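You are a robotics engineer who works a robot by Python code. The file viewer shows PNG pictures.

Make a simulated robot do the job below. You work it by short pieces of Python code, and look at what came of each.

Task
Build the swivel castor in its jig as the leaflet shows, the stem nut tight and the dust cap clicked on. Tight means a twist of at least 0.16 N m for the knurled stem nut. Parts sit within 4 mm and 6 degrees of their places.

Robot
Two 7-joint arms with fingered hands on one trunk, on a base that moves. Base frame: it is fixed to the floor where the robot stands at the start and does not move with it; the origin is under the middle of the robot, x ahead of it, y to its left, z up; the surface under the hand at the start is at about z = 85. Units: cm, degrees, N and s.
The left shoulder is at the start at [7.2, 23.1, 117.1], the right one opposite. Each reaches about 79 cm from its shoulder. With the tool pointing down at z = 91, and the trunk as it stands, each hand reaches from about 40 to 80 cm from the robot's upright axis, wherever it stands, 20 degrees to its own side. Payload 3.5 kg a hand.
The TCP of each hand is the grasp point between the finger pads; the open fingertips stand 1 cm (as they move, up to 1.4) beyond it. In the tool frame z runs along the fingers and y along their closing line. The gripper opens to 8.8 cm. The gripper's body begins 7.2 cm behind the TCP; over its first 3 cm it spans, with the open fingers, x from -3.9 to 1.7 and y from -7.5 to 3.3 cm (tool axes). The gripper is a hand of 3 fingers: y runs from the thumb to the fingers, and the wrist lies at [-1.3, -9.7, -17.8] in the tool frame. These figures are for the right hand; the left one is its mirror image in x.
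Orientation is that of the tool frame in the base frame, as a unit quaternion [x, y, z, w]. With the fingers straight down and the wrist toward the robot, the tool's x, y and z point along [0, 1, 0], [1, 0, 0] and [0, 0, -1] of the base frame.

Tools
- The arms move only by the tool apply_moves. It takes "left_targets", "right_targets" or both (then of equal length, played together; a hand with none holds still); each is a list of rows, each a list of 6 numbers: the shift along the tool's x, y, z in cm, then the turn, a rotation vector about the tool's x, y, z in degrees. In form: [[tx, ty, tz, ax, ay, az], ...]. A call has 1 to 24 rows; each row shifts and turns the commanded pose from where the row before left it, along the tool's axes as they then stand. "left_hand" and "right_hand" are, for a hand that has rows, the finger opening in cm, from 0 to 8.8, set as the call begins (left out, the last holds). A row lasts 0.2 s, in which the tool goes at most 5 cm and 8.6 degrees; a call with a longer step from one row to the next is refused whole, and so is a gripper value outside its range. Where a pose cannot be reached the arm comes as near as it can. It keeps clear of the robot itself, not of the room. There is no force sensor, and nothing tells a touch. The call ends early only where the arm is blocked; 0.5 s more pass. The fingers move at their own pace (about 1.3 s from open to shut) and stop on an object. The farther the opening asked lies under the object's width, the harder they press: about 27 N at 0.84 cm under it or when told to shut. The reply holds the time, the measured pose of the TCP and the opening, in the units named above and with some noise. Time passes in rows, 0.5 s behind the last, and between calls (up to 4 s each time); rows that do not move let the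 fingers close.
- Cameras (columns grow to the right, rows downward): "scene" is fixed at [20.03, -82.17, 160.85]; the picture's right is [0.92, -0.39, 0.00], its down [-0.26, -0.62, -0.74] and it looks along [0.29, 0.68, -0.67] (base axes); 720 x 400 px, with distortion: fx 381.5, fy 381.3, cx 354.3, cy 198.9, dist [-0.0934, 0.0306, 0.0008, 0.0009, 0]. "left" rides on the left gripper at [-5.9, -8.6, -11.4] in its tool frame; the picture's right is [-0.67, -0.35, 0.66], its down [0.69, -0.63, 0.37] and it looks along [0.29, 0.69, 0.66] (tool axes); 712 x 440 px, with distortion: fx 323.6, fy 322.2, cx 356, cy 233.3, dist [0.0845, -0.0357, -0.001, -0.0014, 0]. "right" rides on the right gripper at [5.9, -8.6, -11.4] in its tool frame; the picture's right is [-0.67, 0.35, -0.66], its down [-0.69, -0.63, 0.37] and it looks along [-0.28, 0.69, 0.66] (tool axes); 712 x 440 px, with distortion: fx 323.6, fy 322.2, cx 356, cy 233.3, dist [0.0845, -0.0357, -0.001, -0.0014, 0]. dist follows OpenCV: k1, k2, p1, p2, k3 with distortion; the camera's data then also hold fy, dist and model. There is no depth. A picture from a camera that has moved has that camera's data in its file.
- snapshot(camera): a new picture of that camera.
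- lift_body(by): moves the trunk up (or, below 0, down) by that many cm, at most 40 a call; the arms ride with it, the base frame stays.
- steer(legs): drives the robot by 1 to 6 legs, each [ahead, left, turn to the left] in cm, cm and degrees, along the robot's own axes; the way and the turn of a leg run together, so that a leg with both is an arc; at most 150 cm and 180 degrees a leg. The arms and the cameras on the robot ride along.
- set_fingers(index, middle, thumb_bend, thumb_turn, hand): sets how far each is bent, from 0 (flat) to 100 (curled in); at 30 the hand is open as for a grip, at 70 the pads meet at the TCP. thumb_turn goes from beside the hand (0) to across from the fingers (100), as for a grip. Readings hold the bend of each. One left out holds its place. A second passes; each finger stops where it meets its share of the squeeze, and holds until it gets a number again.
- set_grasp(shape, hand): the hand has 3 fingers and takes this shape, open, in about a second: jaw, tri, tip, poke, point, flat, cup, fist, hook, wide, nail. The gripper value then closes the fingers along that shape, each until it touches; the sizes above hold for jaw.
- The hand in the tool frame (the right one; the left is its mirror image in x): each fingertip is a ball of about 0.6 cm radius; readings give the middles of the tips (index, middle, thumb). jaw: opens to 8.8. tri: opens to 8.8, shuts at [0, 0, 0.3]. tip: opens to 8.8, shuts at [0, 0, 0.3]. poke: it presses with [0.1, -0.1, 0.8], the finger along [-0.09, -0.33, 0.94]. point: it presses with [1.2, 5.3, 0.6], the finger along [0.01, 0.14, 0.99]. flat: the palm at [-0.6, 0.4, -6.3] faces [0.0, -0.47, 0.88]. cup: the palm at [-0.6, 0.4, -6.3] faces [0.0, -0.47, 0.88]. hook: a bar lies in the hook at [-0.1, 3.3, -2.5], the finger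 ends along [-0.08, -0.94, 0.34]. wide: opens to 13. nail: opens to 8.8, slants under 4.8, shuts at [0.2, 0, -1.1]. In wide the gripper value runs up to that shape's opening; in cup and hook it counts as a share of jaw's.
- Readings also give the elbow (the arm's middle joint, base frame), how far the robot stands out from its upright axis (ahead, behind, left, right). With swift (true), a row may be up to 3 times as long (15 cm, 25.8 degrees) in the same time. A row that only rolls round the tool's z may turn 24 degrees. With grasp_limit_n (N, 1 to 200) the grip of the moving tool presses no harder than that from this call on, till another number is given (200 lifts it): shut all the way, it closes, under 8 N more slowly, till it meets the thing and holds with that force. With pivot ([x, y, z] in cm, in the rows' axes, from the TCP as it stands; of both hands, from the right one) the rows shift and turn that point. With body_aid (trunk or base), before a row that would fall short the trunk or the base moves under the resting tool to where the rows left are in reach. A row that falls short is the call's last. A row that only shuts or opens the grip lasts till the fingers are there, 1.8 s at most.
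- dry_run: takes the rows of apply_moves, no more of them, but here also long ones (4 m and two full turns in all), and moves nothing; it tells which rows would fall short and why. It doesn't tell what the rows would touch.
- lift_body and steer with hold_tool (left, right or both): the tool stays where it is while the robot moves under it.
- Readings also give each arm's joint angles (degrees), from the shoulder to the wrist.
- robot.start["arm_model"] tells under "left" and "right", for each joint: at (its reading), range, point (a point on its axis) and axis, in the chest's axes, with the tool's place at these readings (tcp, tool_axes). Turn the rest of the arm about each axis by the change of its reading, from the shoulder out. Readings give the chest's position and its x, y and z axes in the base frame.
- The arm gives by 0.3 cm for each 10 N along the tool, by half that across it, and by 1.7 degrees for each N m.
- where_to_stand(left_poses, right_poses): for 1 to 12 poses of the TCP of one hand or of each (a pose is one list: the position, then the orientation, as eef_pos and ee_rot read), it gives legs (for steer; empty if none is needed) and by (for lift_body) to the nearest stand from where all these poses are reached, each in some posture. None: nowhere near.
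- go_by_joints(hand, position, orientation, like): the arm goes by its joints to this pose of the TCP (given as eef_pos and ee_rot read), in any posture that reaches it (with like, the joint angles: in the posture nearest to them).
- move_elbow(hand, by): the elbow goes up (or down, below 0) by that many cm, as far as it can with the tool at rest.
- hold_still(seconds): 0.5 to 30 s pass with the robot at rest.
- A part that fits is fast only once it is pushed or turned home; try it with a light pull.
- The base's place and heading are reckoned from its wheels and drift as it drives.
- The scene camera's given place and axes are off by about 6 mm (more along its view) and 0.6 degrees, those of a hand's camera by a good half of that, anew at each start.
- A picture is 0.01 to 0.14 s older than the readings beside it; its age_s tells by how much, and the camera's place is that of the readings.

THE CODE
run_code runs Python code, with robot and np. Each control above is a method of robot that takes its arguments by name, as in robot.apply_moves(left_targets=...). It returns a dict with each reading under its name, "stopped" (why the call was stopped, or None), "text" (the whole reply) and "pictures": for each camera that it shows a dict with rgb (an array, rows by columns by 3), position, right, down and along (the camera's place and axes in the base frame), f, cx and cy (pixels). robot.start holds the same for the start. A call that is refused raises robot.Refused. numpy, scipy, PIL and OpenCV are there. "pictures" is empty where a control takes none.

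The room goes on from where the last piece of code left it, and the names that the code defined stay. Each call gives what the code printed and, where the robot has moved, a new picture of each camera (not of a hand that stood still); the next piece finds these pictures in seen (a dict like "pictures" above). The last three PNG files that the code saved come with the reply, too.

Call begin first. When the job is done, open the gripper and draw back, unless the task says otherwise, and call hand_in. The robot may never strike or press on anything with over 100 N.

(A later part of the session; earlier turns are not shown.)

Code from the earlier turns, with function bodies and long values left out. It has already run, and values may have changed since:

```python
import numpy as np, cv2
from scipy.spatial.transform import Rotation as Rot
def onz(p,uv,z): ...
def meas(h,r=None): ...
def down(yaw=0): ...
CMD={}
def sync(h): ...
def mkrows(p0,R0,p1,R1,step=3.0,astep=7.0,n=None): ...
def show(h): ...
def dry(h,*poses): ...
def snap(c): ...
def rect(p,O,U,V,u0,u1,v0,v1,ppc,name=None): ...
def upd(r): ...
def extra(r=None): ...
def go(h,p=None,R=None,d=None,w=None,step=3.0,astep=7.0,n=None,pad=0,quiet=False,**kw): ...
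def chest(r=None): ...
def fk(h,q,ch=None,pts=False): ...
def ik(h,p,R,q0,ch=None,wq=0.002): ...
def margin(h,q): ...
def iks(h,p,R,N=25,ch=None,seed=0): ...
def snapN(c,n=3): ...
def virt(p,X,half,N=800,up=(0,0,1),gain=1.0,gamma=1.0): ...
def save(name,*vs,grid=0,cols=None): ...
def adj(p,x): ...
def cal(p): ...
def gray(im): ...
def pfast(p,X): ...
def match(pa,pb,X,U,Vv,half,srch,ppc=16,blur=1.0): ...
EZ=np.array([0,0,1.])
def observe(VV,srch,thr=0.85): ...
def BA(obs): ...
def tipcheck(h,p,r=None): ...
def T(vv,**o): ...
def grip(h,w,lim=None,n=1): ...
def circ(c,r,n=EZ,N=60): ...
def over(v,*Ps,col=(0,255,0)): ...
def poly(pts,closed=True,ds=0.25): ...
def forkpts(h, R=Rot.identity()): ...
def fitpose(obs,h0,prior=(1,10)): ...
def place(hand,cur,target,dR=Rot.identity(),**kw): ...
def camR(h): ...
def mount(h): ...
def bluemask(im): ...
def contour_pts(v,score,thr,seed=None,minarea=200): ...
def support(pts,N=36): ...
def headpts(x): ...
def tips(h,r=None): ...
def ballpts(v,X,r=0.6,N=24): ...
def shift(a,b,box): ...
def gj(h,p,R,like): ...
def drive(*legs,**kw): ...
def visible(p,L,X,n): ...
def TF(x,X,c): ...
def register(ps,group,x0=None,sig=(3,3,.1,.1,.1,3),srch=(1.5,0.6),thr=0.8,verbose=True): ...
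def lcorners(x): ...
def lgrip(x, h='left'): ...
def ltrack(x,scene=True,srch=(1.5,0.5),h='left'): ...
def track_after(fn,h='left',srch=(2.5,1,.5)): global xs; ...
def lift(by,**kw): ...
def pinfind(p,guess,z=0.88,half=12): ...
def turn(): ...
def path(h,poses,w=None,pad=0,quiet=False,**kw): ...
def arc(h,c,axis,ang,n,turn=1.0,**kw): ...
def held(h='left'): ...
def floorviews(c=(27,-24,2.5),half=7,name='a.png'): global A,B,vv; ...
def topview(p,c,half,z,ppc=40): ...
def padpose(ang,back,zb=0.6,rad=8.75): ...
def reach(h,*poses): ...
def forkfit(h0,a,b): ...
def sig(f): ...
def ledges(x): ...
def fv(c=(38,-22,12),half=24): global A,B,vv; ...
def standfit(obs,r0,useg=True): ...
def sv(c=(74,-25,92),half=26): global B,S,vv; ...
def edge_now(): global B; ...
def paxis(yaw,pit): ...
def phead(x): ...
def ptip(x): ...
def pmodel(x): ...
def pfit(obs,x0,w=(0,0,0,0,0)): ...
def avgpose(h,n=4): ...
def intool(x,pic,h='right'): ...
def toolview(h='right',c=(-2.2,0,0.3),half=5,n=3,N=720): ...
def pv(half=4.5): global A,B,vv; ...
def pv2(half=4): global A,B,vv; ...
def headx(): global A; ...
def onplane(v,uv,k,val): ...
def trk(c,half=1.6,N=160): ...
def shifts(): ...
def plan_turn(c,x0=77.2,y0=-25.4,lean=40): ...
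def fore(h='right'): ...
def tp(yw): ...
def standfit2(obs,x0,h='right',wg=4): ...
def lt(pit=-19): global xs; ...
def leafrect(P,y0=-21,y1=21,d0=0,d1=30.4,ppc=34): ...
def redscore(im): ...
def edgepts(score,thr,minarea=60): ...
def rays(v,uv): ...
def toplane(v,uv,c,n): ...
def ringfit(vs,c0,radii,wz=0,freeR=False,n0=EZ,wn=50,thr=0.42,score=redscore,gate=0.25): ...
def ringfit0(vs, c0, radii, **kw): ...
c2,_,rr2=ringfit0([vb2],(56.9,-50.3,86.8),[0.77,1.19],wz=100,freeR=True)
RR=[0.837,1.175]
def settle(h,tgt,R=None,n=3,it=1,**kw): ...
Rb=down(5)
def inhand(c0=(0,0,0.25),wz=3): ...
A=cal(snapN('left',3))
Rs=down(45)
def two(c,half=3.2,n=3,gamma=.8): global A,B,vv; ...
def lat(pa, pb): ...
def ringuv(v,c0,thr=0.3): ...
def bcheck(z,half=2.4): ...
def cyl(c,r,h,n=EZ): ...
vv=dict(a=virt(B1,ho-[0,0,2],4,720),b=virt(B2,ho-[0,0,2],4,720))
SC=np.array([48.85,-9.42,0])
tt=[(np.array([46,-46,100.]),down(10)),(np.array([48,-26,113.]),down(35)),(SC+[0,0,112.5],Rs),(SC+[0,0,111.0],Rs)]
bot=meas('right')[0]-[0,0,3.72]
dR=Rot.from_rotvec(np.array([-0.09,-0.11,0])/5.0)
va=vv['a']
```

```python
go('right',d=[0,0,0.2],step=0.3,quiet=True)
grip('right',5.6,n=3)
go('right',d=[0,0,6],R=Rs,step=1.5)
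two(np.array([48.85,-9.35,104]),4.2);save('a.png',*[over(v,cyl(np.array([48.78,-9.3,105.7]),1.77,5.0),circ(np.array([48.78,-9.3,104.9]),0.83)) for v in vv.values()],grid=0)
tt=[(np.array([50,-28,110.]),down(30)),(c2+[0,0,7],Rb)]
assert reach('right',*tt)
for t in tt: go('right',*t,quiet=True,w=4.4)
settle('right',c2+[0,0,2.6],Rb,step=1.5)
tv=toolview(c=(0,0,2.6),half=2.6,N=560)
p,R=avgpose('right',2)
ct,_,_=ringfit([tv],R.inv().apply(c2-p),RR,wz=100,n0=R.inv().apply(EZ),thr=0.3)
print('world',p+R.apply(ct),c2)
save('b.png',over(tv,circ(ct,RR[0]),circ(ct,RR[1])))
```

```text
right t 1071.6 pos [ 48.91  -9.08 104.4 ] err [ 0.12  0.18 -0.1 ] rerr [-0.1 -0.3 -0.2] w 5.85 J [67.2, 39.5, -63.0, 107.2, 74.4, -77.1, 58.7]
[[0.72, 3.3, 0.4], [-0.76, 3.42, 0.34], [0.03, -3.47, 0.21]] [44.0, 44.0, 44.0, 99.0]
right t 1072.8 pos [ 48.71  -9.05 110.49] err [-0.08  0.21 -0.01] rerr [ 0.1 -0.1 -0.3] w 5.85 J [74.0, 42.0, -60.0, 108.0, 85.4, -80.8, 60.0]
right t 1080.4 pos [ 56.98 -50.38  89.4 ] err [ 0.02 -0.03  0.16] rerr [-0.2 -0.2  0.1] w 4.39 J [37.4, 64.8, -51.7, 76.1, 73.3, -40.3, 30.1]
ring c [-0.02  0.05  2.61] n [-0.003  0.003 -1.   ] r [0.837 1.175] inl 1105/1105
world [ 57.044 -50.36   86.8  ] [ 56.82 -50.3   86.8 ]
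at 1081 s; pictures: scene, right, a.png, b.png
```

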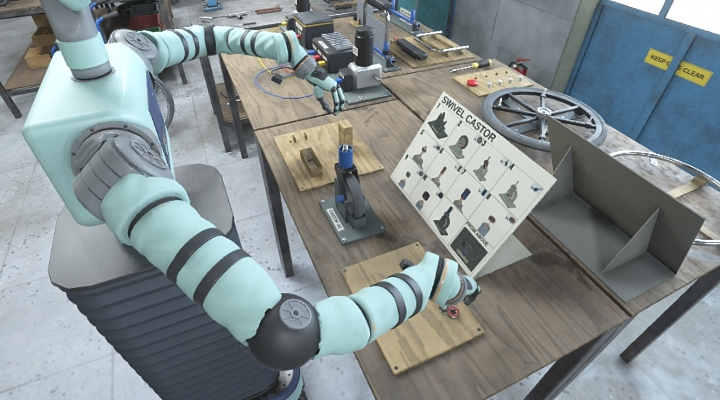

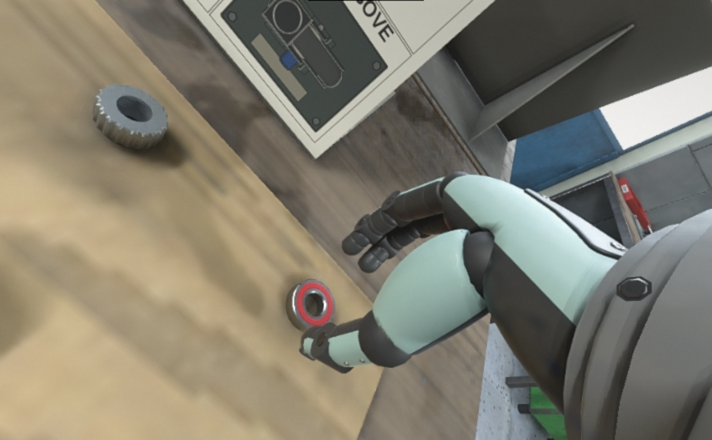

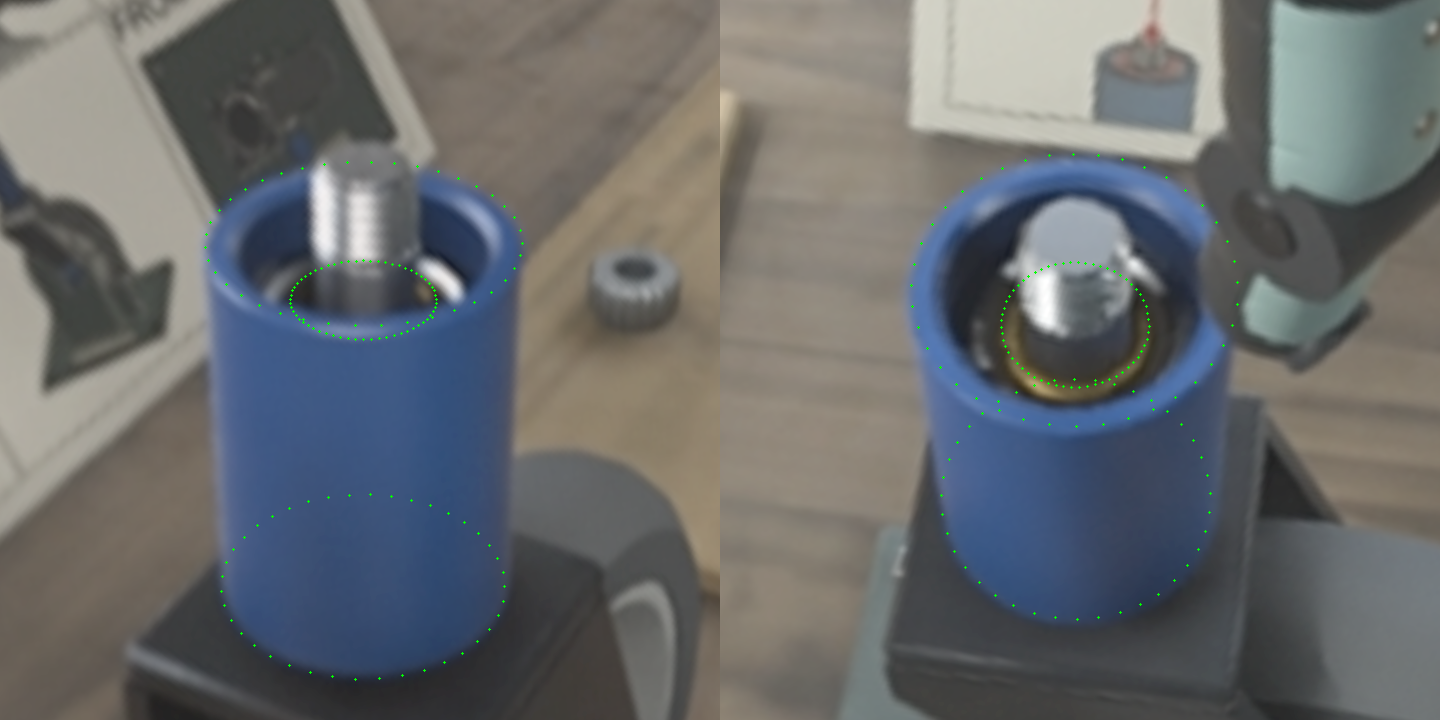

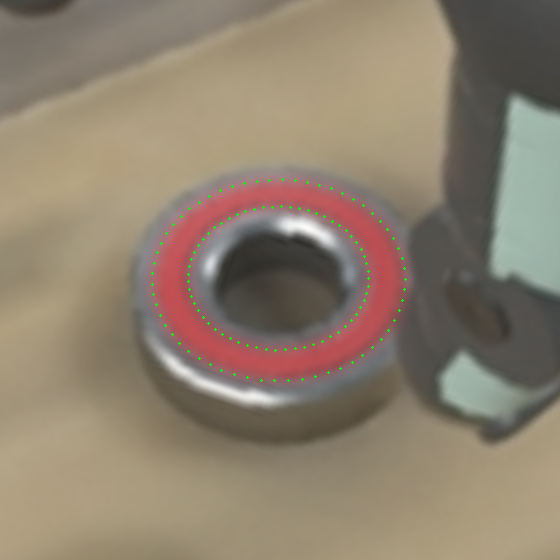

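```python
go('right',d=[0.05,0,-2.05],step=0.5)
for i in range(3):
    go('right',d=[0,0,-0.13],quiet=True);pm=meas('right')[0];print(np.round(pm,2),np.round(pm-CMD['right'][0],2))
    if CMD['right'][0][2]<86.95: break
grip('right',0,lim=5,n=1);grip('right',0,n=3)
T0,c,n=inhand()
go('right',d=[0,0,0.8],step=0.4);T1,c,n=inhand(c);held('right')
upd(robot.hold_still(seconds=3));T2,c,n=inhand(c);held('right')
save('a.png',T0,T2)
```

```text
right t 1082.5 pos [ 56.92 -50.4   87.36] err [-0.09 -0.05  0.17] rerr [-0.2 -0.2  0.1] w 4.39 J [36.8, 62.2, -52.2, 72.7, 72.3, -37.9, 28.0]
[ 56.85 -50.4   87.12] [-0.16 -0.05  0.06]
[ 56.91 -50.28  87.04] [-0.1   0.07  0.11]
right t 1084.9 pos [ 56.91 -50.28  87.05] err [-0.1   0.07  0.12] rerr [-0.2 -0.2 -0.1] w 2.34 J [36.8, 61.9, -52.2, 72.3, 72.1, -37.7, 27.9]
[[0.69, 1.63, 0.3], [-0.72, 1.67, 0.27], [-0.01, -2.06, 0.26]] [61.0, 60.0, 59.0, 100.0]
right t 1085.7 pos [ 56.91 -50.28  87.05] err [-0.1   0.07  0.12] rerr [-0.2 -0.2 -0.1] w 2.27 J [36.8, 61.9, -52.2, 72.3, 72.1, -37.7, 27.9]
[[0.82, 1.62, 0.25], [-0.72, 1.67, 0.27], [0.05, -1.9, 0.3]] [61.0, 60.0, 59.0, 100.0]
ring c [-0.03  0.04  0.25] n [-0.034  0.003 -0.999] r [0.837 1.175] inl 643/751
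right t 1086.4 pos [ 56.97 -50.44  87.82] err [-0.04 -0.09  0.09] rerr [-0.2 -0.2 -0.1] w 2.27 J [37.0, 62.8, -52.0, 73.5, 72.5, -38.6, 28.6]
ring c [-0.03  0.03  0.25] n [-0.025  0.011 -1.   ] r [0.837 1.175] inl 647/752
   tips [[0.82, 1.62, 0.25], [-0.72, 1.67, 0.27], [0.05, -1.9, 0.3]] w 2.27
ring c [-0.03  0.03  0.24] n [-0.028  0.009 -1.   ] r [0.837 1.175] inl 641/750
   tips [[0.82, 1.62, 0.25], [-0.72, 1.67, 0.27], [0.05, -1.9, 0.3]] w 2.27
at 1089 s; pictures: scene, right, a.png
```

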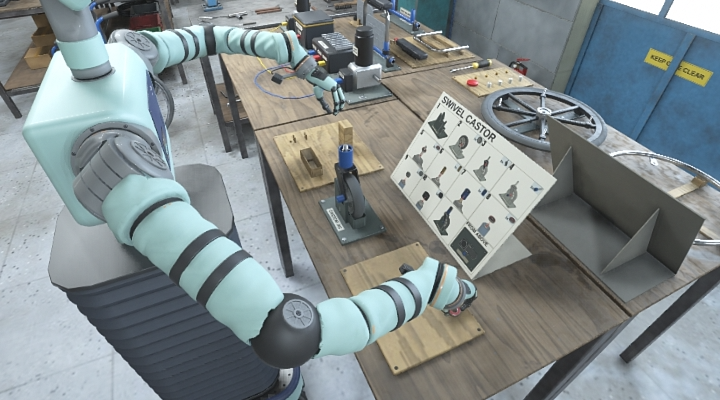

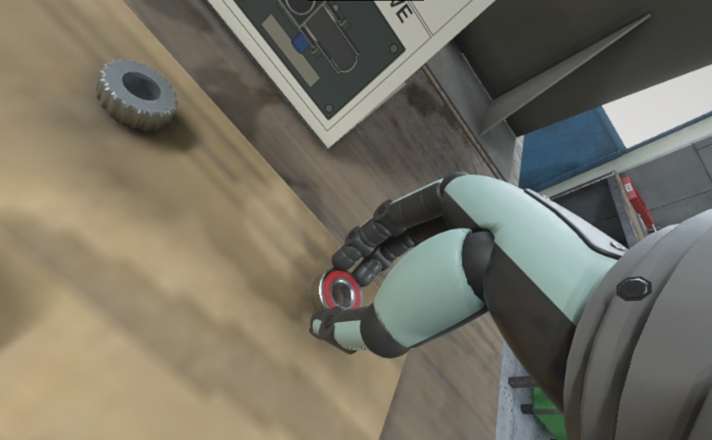

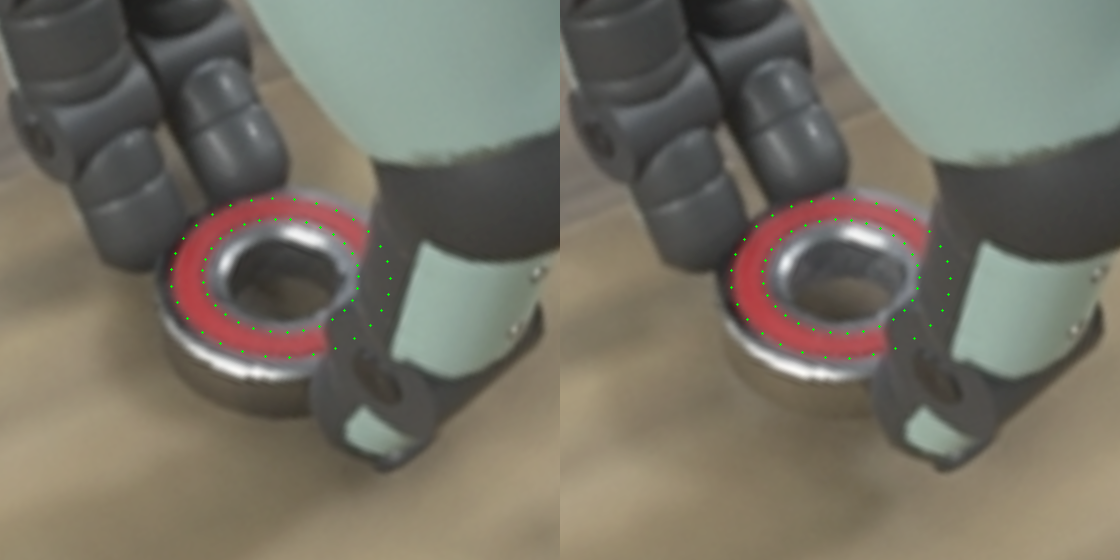

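```python
SC=np.array([48.85,-9.40,0])
tt=[(np.array([55,-45,97.]),down(10)),(np.array([50,-26,111.]),down(35)),(SC+[0,0,110.5],Rs),(SC+[0,0,109.3],Rs)]
assert reach('right',*tt)
for t in tt: go('right',*t,step=2.5,astep=5,quiet=True)
show('right');held('right')
two(np.array([48.8,-9.3,107.4]),2.8)
c0=np.array([48.85,-9.3,108.95])
ua,ca,na=ringuv(vv['a'],c0,0.22);ub,cb,nb=ringuv(vv['b'],c0,0.35);print(np.round(ua),np.round(ub),lat(ua,ub),T(vv,a=ua,b=ub))
save('a.png',*vv.values(),grid=50)
```

```text
right t 1096.8 pos [ 48.85  -9.37 109.3 ] err [0.   0.03 0.  ] rerr [ 0.   0.1 -0.4] w 2.29 J [72.0, 41.7, -60.0, 107.8, 83.7, -80.0, 59.1]
   tips [[0.73, 1.51, 0.19], [-0.74, 1.58, 0.28], [0.01, -1.86, 0.23]] w 2.29
ring c [ 48.85  -9.25 109.04] n [ 0.027 -0.005  1.   ] r [0.837 1.175] inl 939/1144
ring c [ 48.82  -9.3  108.96] n [0.004 0.039 0.999] r [0.837 1.175] inl 795/1101
[351. 167.] [360. 223.] [48.872 -9.285] (array([ 48.84,  -9.29, 109.  ]), [5.5, 5.7])
at 1097 s; pictures: scene, right, a.png
```

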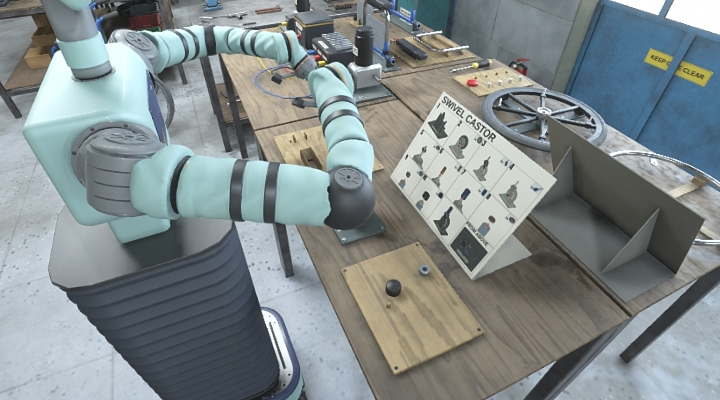

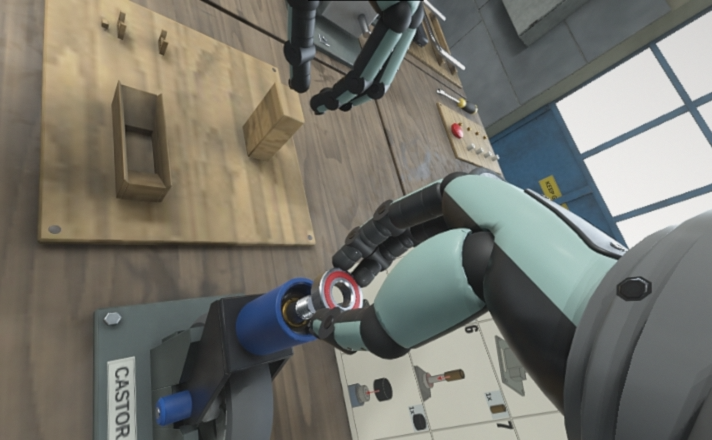

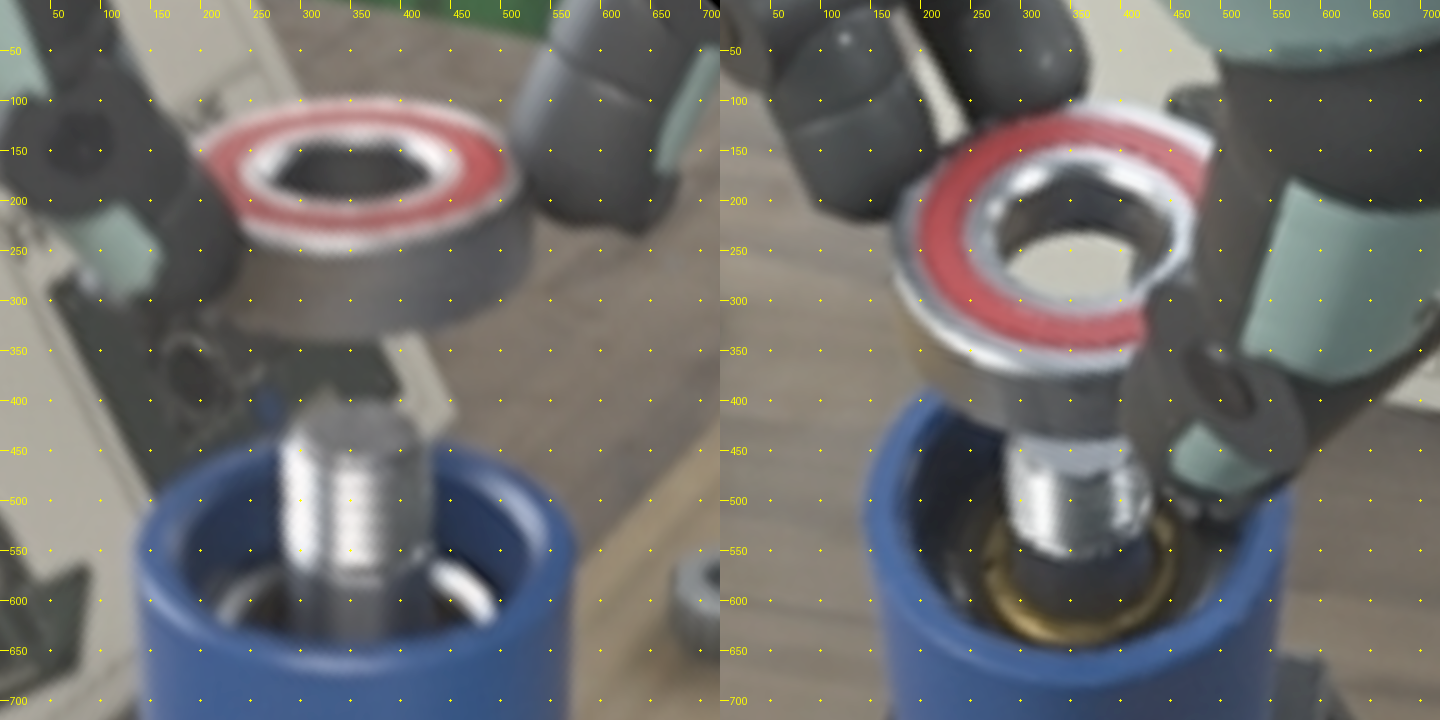

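```python
go('right',d=[-0.04,0.03,-1.3],step=0.4,quiet=True)
go('right',d=[0,0.02,-1.15],step=0.2);held('right')
two(np.array([48.8,-9.3,106.0]),2.8);va,vb=vv['a'],vv['b']
save('a.png',va,vb,grid=0)
```

```text
right t 1099.6 pos [ 48.68  -9.19 106.72] err [-0.13  0.16 -0.13] rerr [ 0.   0.1 -0.4] w 2.29 J [69.3, 40.7, -61.0, 107.3, 79.9, -78.2, 58.4]
   tips [[0.73, 1.51, 0.19], [-0.74, 1.58, 0.28], [0.01, -1.86, 0.23]] w 2.29
at 1100 s; pictures: scene, right, a.png
```

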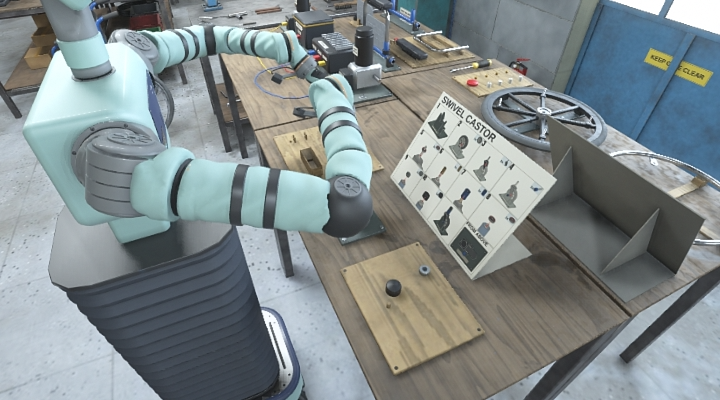

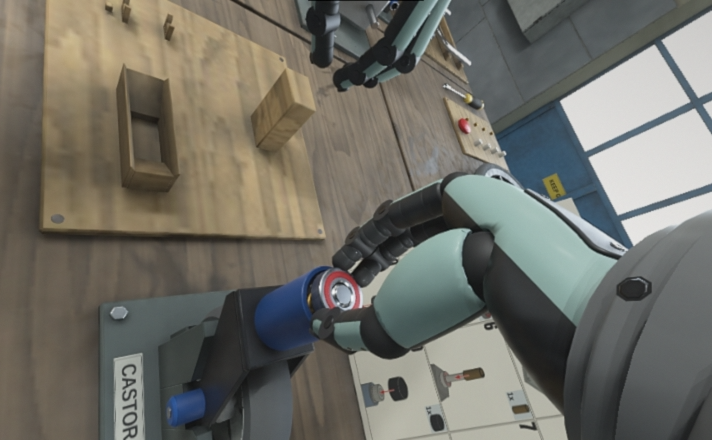

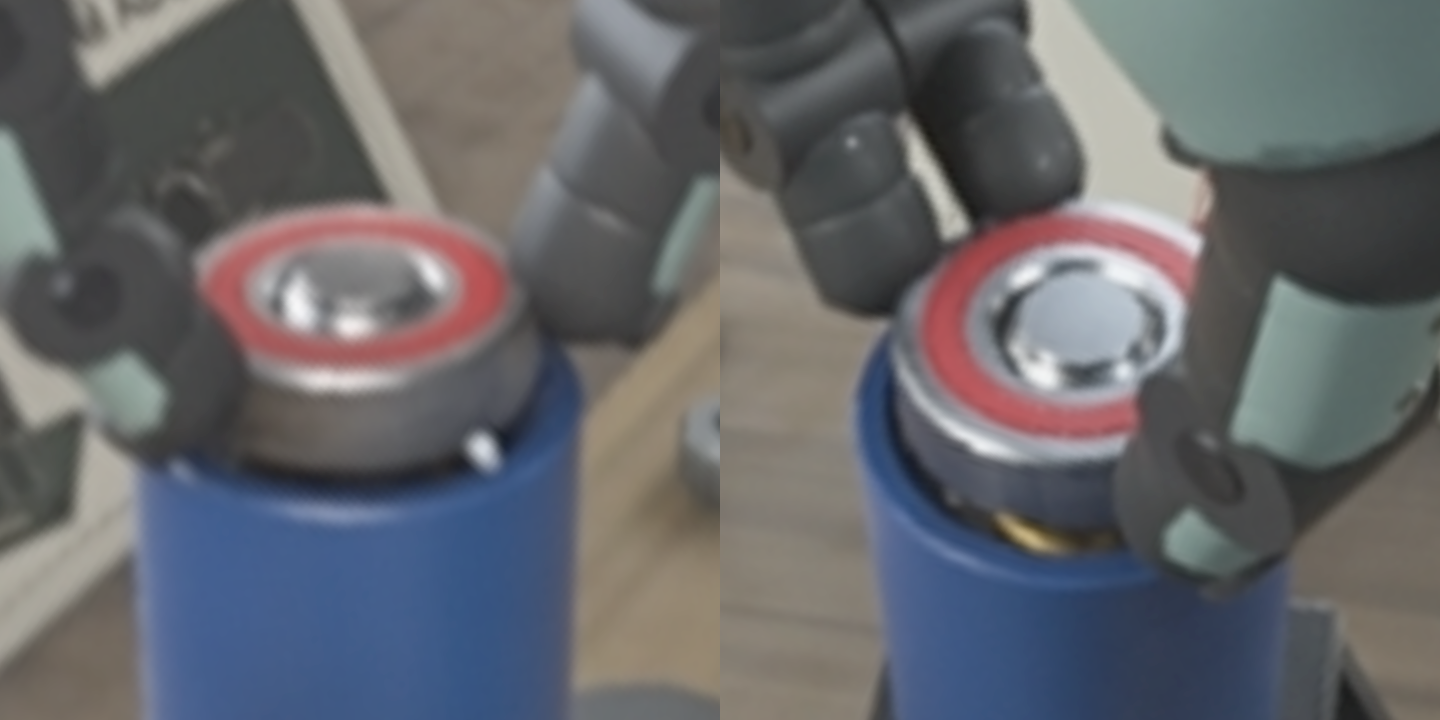

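```python
go('right',d=[0,0.02,-0.15],step=0.2)
grip('right',4.6,n=3)
go('right',d=[0,0,3.5],step=1.0)
two(np.array([48.8,-9.3,105.5]),2.8)
cB2,nB2,_=ringfit([vv['a'],vv['b']],np.array([48.8,-9.3,105.7]),RR,wz=0,wn=1,thr=0.3)
save('a.png',*vv.values(),grid=0)
```

```text
right t 1100.0 pos [ 48.75  -9.16 106.72] err [-0.06  0.17  0.02] rerr [ 0.1  0.1 -0.4] w 2.3 J [69.1, 40.7, -61.1, 107.3, 79.7, -78.1, 58.4]
right t 1101.7 pos [ 48.74  -9.15 106.7 ] err [-0.07  0.18  0.  ] rerr [ 0.   0.1 -0.4] w 4.51 J [69.1, 40.7, -61.1, 107.3, 79.7, -78.0, 58.4]
[[0.68, 2.84, 0.29], [-0.75, 2.93, 0.25], [-0.01, -3.05, 0.17]] [49.0, 49.0, 50.0, 100.0]
right t 1102.9 pos [ 48.85  -9.2  110.21] err [0.04 0.13 0.01] rerr [ 0.   0.1 -0.4] w 4.51 J [73.3, 42.0, -59.8, 107.9, 85.2, -80.7, 59.6]
ring c [ 48.81  -9.21 106.29] n [0.136 0.014 0.991] r [0.837 1.175] inl 1488/2219
at 1103 s; pictures: scene, right, a.png
```

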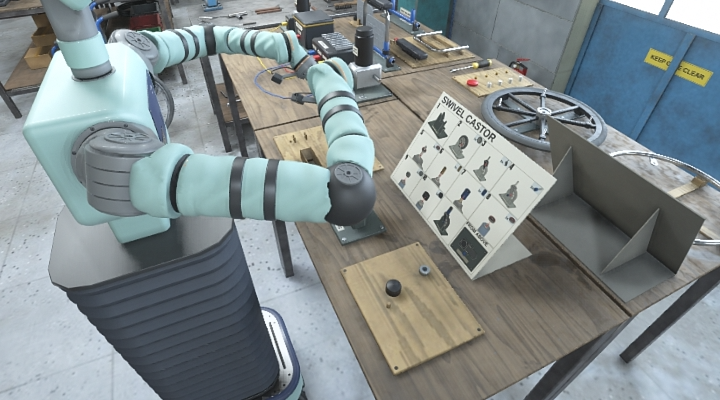

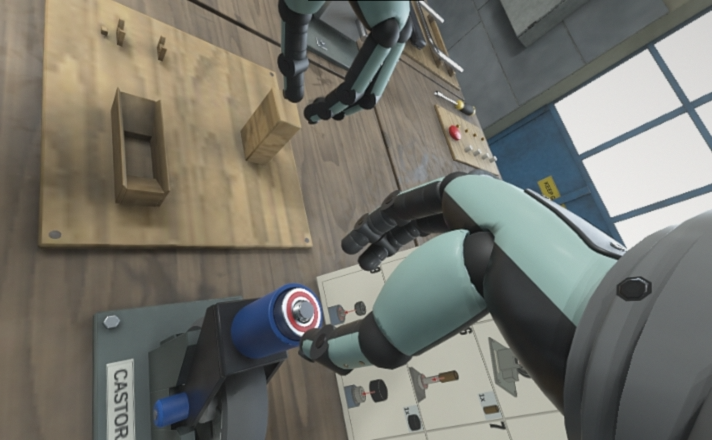

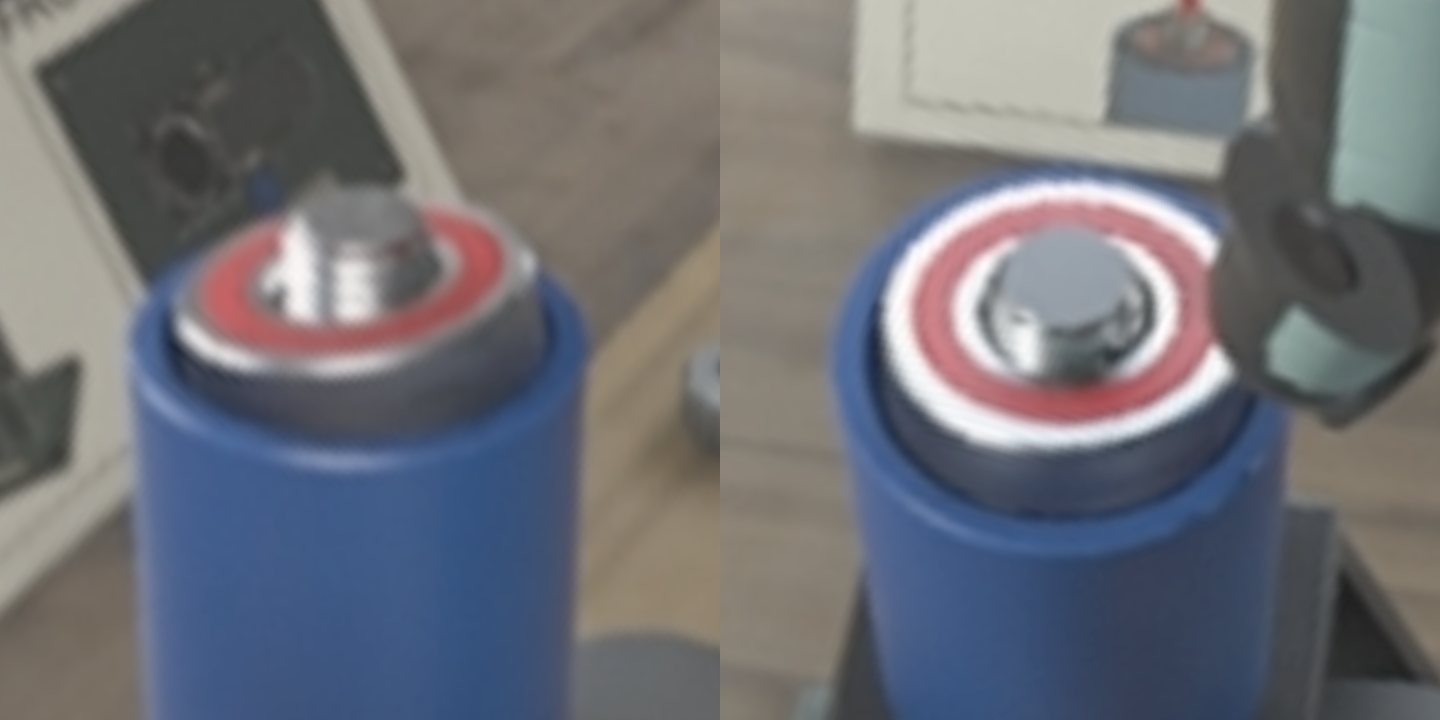

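```python
Rp=down(10)
cS=np.array([48.82,-9.22,0])
settle('right',cS+[0,0,108.6],Rp,w=1.35,step=1.0)
print(np.round(tips('right')-cS,2))
def bstate():
    global A
    A=cal(snapN('left',2));v=virt(A,(48.8,-9.3,106.0),2.8,480,gamma=.8)
    return v
ims=[bstate()]
for dz in (-0.9,-0.25,-0.25):
    go('right',d=[0,0,dz],step=0.2);ims.append(bstate())
save('a.png',*ims,cols=4)
```

```text
right t 1105.7 pos [ 48.76  -9.2  108.64] err [-0.07  0.15  0.14] rerr [-0.2 -0.3 -0. ] w 1.33 J [79.6, 36.7, -69.4, 109.8, 80.3, -102.7, 111.8]
[[  1.16   0.98 108.34]
 [  1.38  -0.39 108.31]
 [ -1.36  -0.22 108.41]]
right t 1107.2 pos [ 48.87  -9.21 107.7 ] err [0.04 0.14 0.1 ] rerr [-0.2 -0.3 -0. ] w 1.33 J [78.6, 36.3, -70.0, 109.6, 78.6, -102.0, 111.6]
right t 1107.8 pos [ 48.74  -9.21 107.29] err [-0.09  0.14 -0.06] rerr [-0.2 -0.3 -0. ] w 1.33 J [78.2, 36.3, -70.1, 109.7, 78.1, -101.8, 111.6]
right t 1108.4 pos [ 48.85  -9.17 107.26] err [0.02 0.18 0.16] rerr [-0.2 -0.3 -0. ] w 1.33 J [78.1, 36.2, -70.2, 109.6, 77.9, -101.7, 111.6]
at 1108 s; pictures: scene, right, a.png
```

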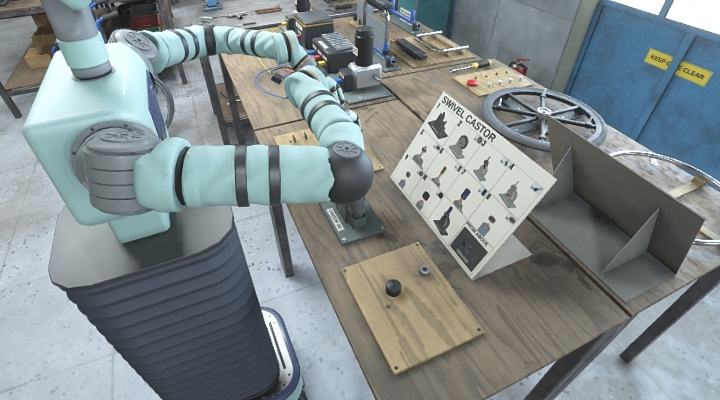

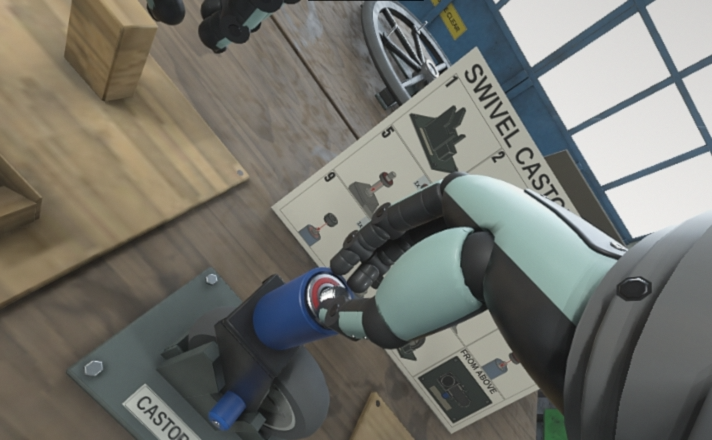

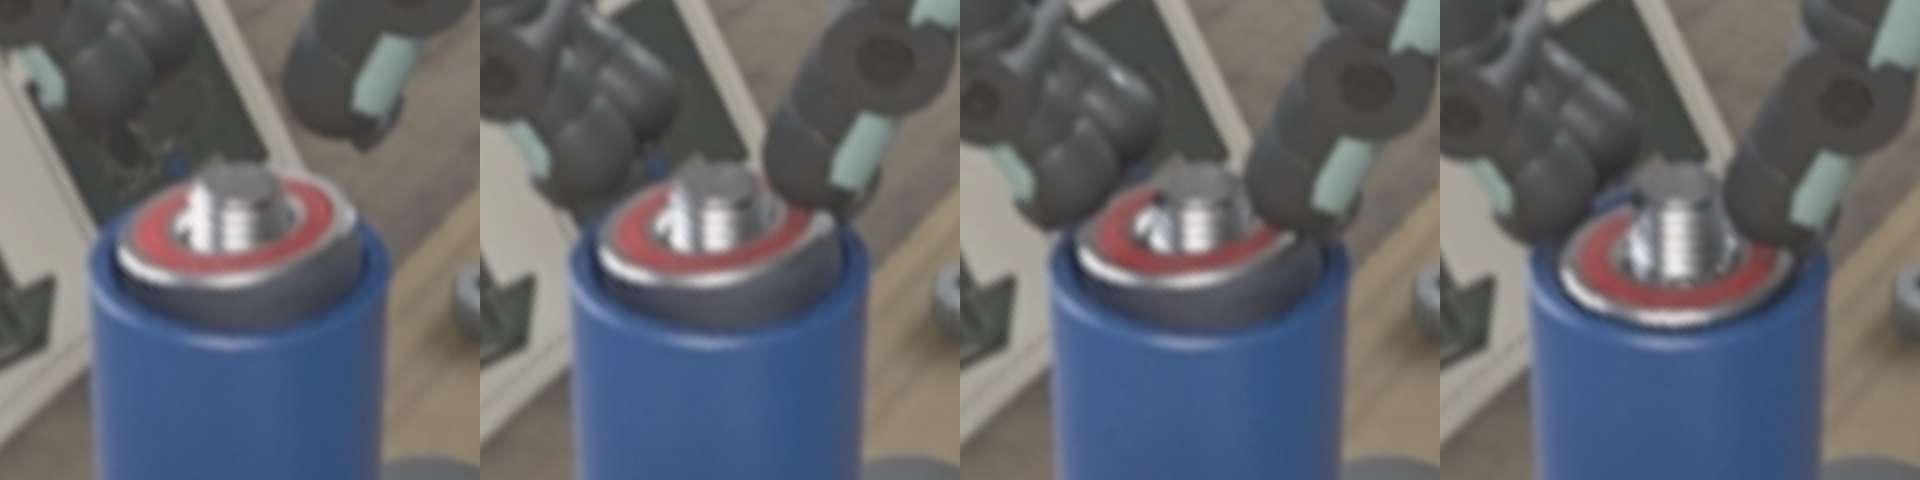

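```python
for dz in (-0.3,-0.2,-0.15):
    go('right',d=[0,0,dz],step=0.2)
    if meas('right')[0][2]-CMD['right'][0][2]>0.25: break
go('right',d=[0,0,2.5],step=0.8,quiet=True)
go('right',d=[0,0,1.5],R=Rs,w=4.4)
two(np.array([48.8,-9.3,105.5]),2.8)
cB2,nB2,_=ringfit([vv['a'],vv['b']],np.array([48.8,-9.3,105.7]),RR,wz=0,wn=1,thr=0.3)
save('a.png',*vv.values(),grid=50)
```

```text
right t 1109.0 pos [ 48.74  -9.32 106.83] err [-0.09  0.03  0.03] rerr [-0.2 -0.3 -0. ] w 1.33 J [77.7, 36.1, -70.4, 109.5, 77.3, -101.5, 111.4]
right t 1109.4 pos [ 48.86  -9.21 106.67] err [0.03 0.14 0.07] rerr [-0.2 -0.3 -0. ] w 1.33 J [77.6, 36.0, -70.5, 109.4, 77.1, -101.4, 111.4]
right t 1110.0 pos [ 48.84  -9.19 106.65] err [0.01 0.16 0.2 ] rerr [-0.3 -0.4 -0. ] w 1.39 J [77.5, 35.9, -70.5, 109.3, 76.9, -101.3, 111.3]
right t 1112.7 pos [ 48.82  -9.42 110.47] err [-0.01 -0.07  0.02] rerr [-0.2  0.1 -0.2] w 4.24 J [73.7, 42.1, -59.3, 107.9, 86.0, -81.4, 59.5]
ring c [ 48.78  -9.3  105.76] n [-0.014  0.009  1.   ] r [0.837 1.175] inl 1647/2034
at 1113 s; pictures: scene, right, a.png
```

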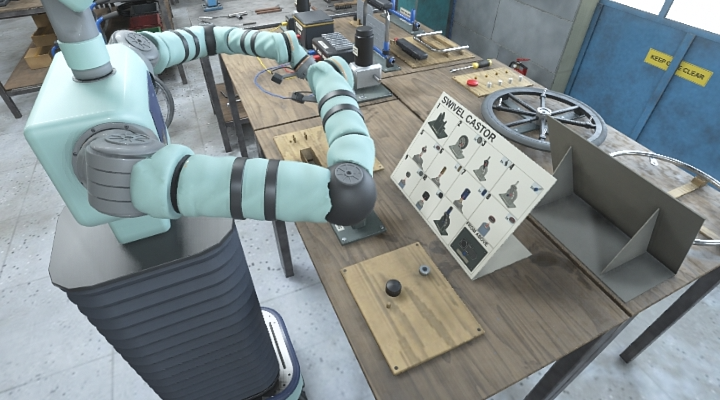

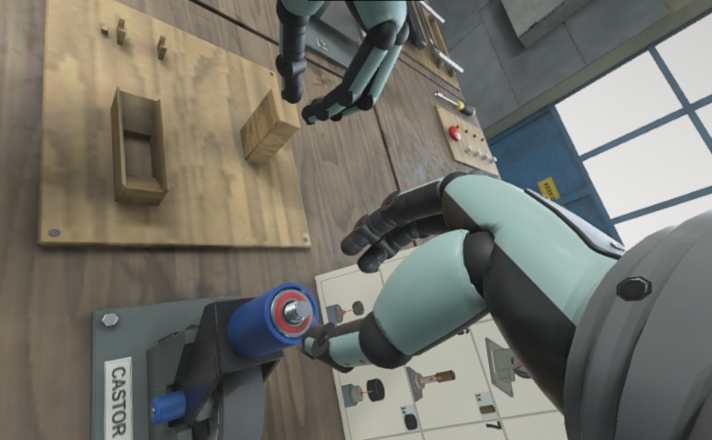

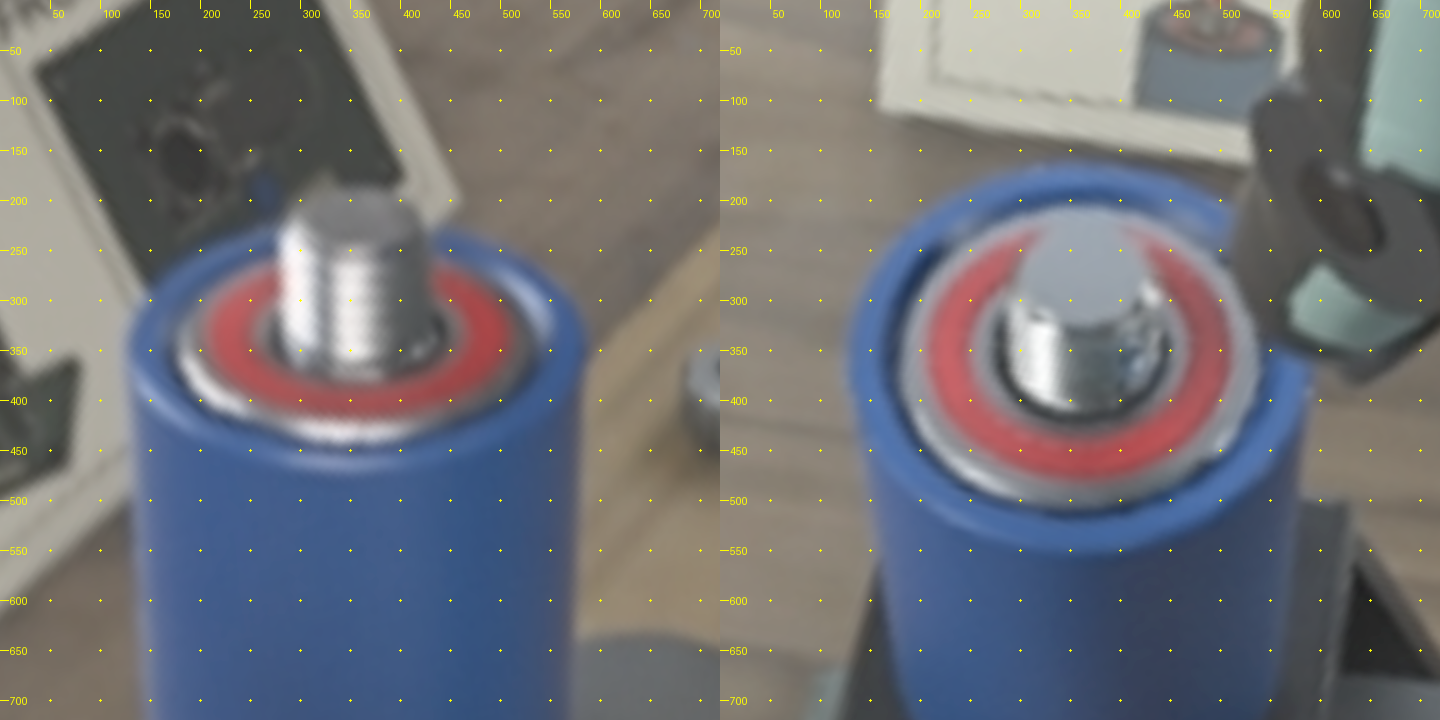

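```python
nu=np.array([56.8,-38.2,87.45])
tt=[(np.array([52,-26,110.]),down(30)),(nu+[1.2,-1.8,6.5],Rb)]
assert reach('right',*tt)
for t in tt: go('right',*t,quiet=True,w=4.2)
B1=cal(snapN('right',4))
settle('right',nu+[0,0,2.6],Rb,step=1.5)
B2=cal(snapN('right',4))
vv=dict(a=virt(B1,nu-[0,0,.6],2.2,720),b=virt(B2,nu-[0,0,.6],2.2,720))
save('a.png',*[over(v,cyl(nu,1.22,1.45),circ(nu,0.6)) for v in vv.values()],grid=50)
```

```text
right t 1119.3 pos [ 56.75 -38.19  90.06] err [-0.12  0.14  0.14] rerr [-0.1 -0.2 -0.1] w 4.16 J [41.6, 57.8, -55.0, 89.1, 56.3, -54.7, 59.8]
at 1119 s; pictures: scene, right, a.png
```

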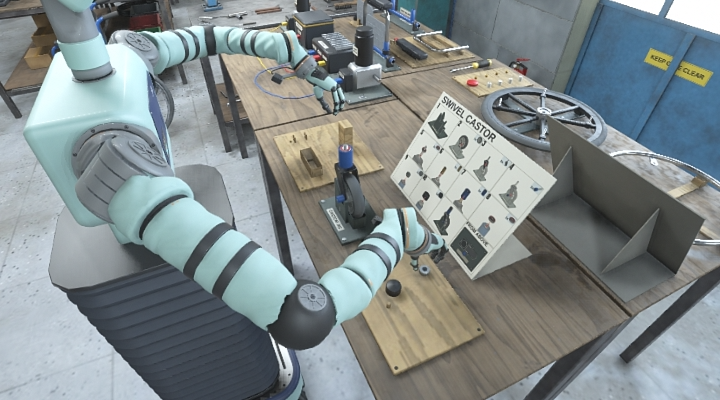

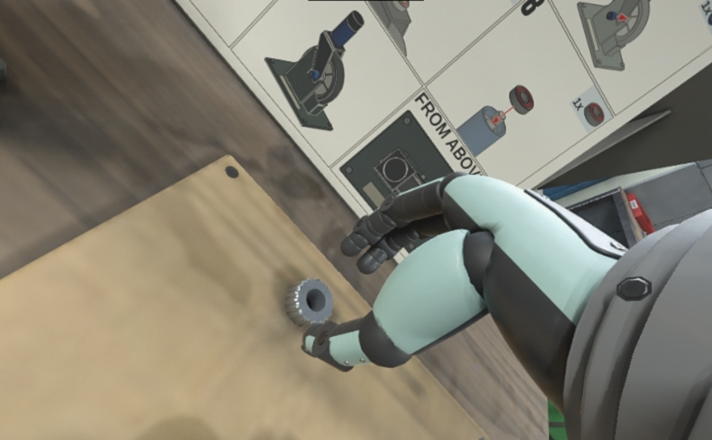

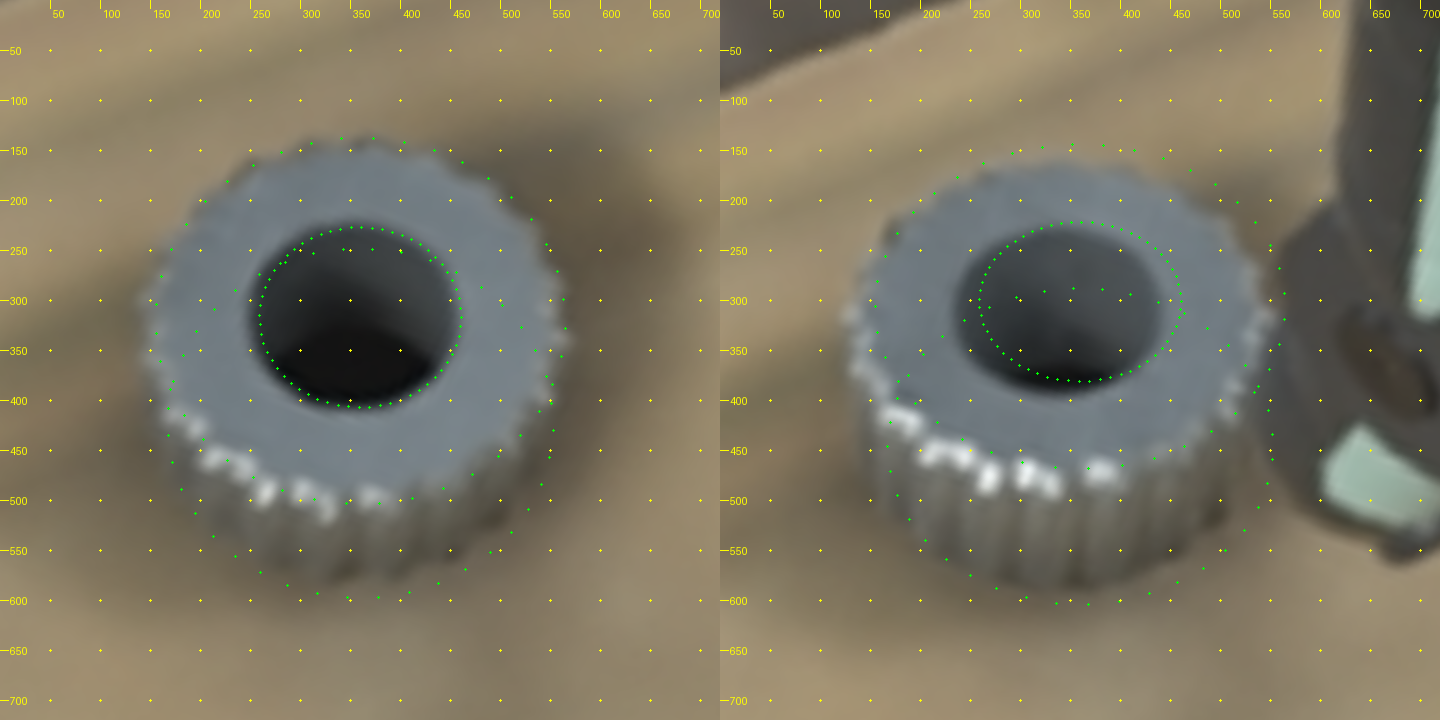

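```python
na=onz(vv['a'],(351,317),87.22);nb=onz(vv['b'],(337,312),87.22);print(na,nb)
nu=(na+2*nb)/3
pm=meas('right')[0]
go('right',CMD['right'][0]+[nu[0]+0.04-pm[0],nu[1]-pm[1],0],quiet=True)
go('right',[CMD['right'][0][0],CMD['right'][0][1],87.08],step=0.5)
T0=toolview(c=(0,0,0.5),half=2.6,N=480)
grip('right',0,lim=5,n=1);grip('right',0,n=3)
T1=toolview(c=(0,0,0.5),half=2.6,N=480)
go('right',d=[0,0,0.8],step=0.4);upd(robot.hold_still(seconds=3));held('right')
T2=toolview(c=(0,0,0.5),half=2.6,N=480)
mm=np.vstack([cyl(np.array([0,-0.03,-0.05]),1.25,1.2,-EZ),circ(np.array([0,-0.03,-0.05]),0.63)])
save('a.png',*[over(t,mm) for t in (T0,T1,T2)],cols=3)
```

```text
[ 56.921 -38.193  87.22 ] [ 56.942 -38.121  87.22 ]
right t 1121.4 pos [ 57.02 -38.16  87.27] err [-0.08  0.12  0.19] rerr [-0.1 -0.1 -0.1] w 4.16 J [40.4, 54.6, -55.6, 84.4, 53.3, -51.2, 58.0]
right t 1122.9 pos [ 57.02 -38.18  87.27] err [-0.08  0.1   0.19] rerr [-0.1 -0.1 -0.1] w 2.01 J [40.4, 54.6, -55.6, 84.4, 53.3, -51.2, 58.0]
[[0.68, 1.35, 0.31], [-0.7, 1.33, 0.23], [-0.05, -1.91, 0.2]] [63.0, 63.0, 59.0, 100.0]
right t 1124.0 pos [ 57.03 -38.17  87.29] err [-0.07  0.11  0.21] rerr [-0.1 -0.2 -0.1] w 1.83 J [40.4, 54.6, -55.6, 84.5, 53.3, -51.3, 58.0]
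[[0.68, 1.35, 0.31], [-0.68, 1.43, 0.45], [0.01, -1.9, 0.33]] [63.0, 63.0, 60.0, 100.0]
right t 1124.8 pos [ 56.95 -38.23  88.14] err [-0.15  0.05  0.26] rerr [-0.2 -0.2 -0.1] w 1.84 J [40.8, 55.5, -55.3, 85.8, 54.2, -52.4, 58.4]
   tips [[0.75, 1.27, 0.29], [-0.76, 1.31, 0.39], [0.05, -1.9, 0.29]] w 1.66
at 1128 s; pictures: scene, right, a.png
```

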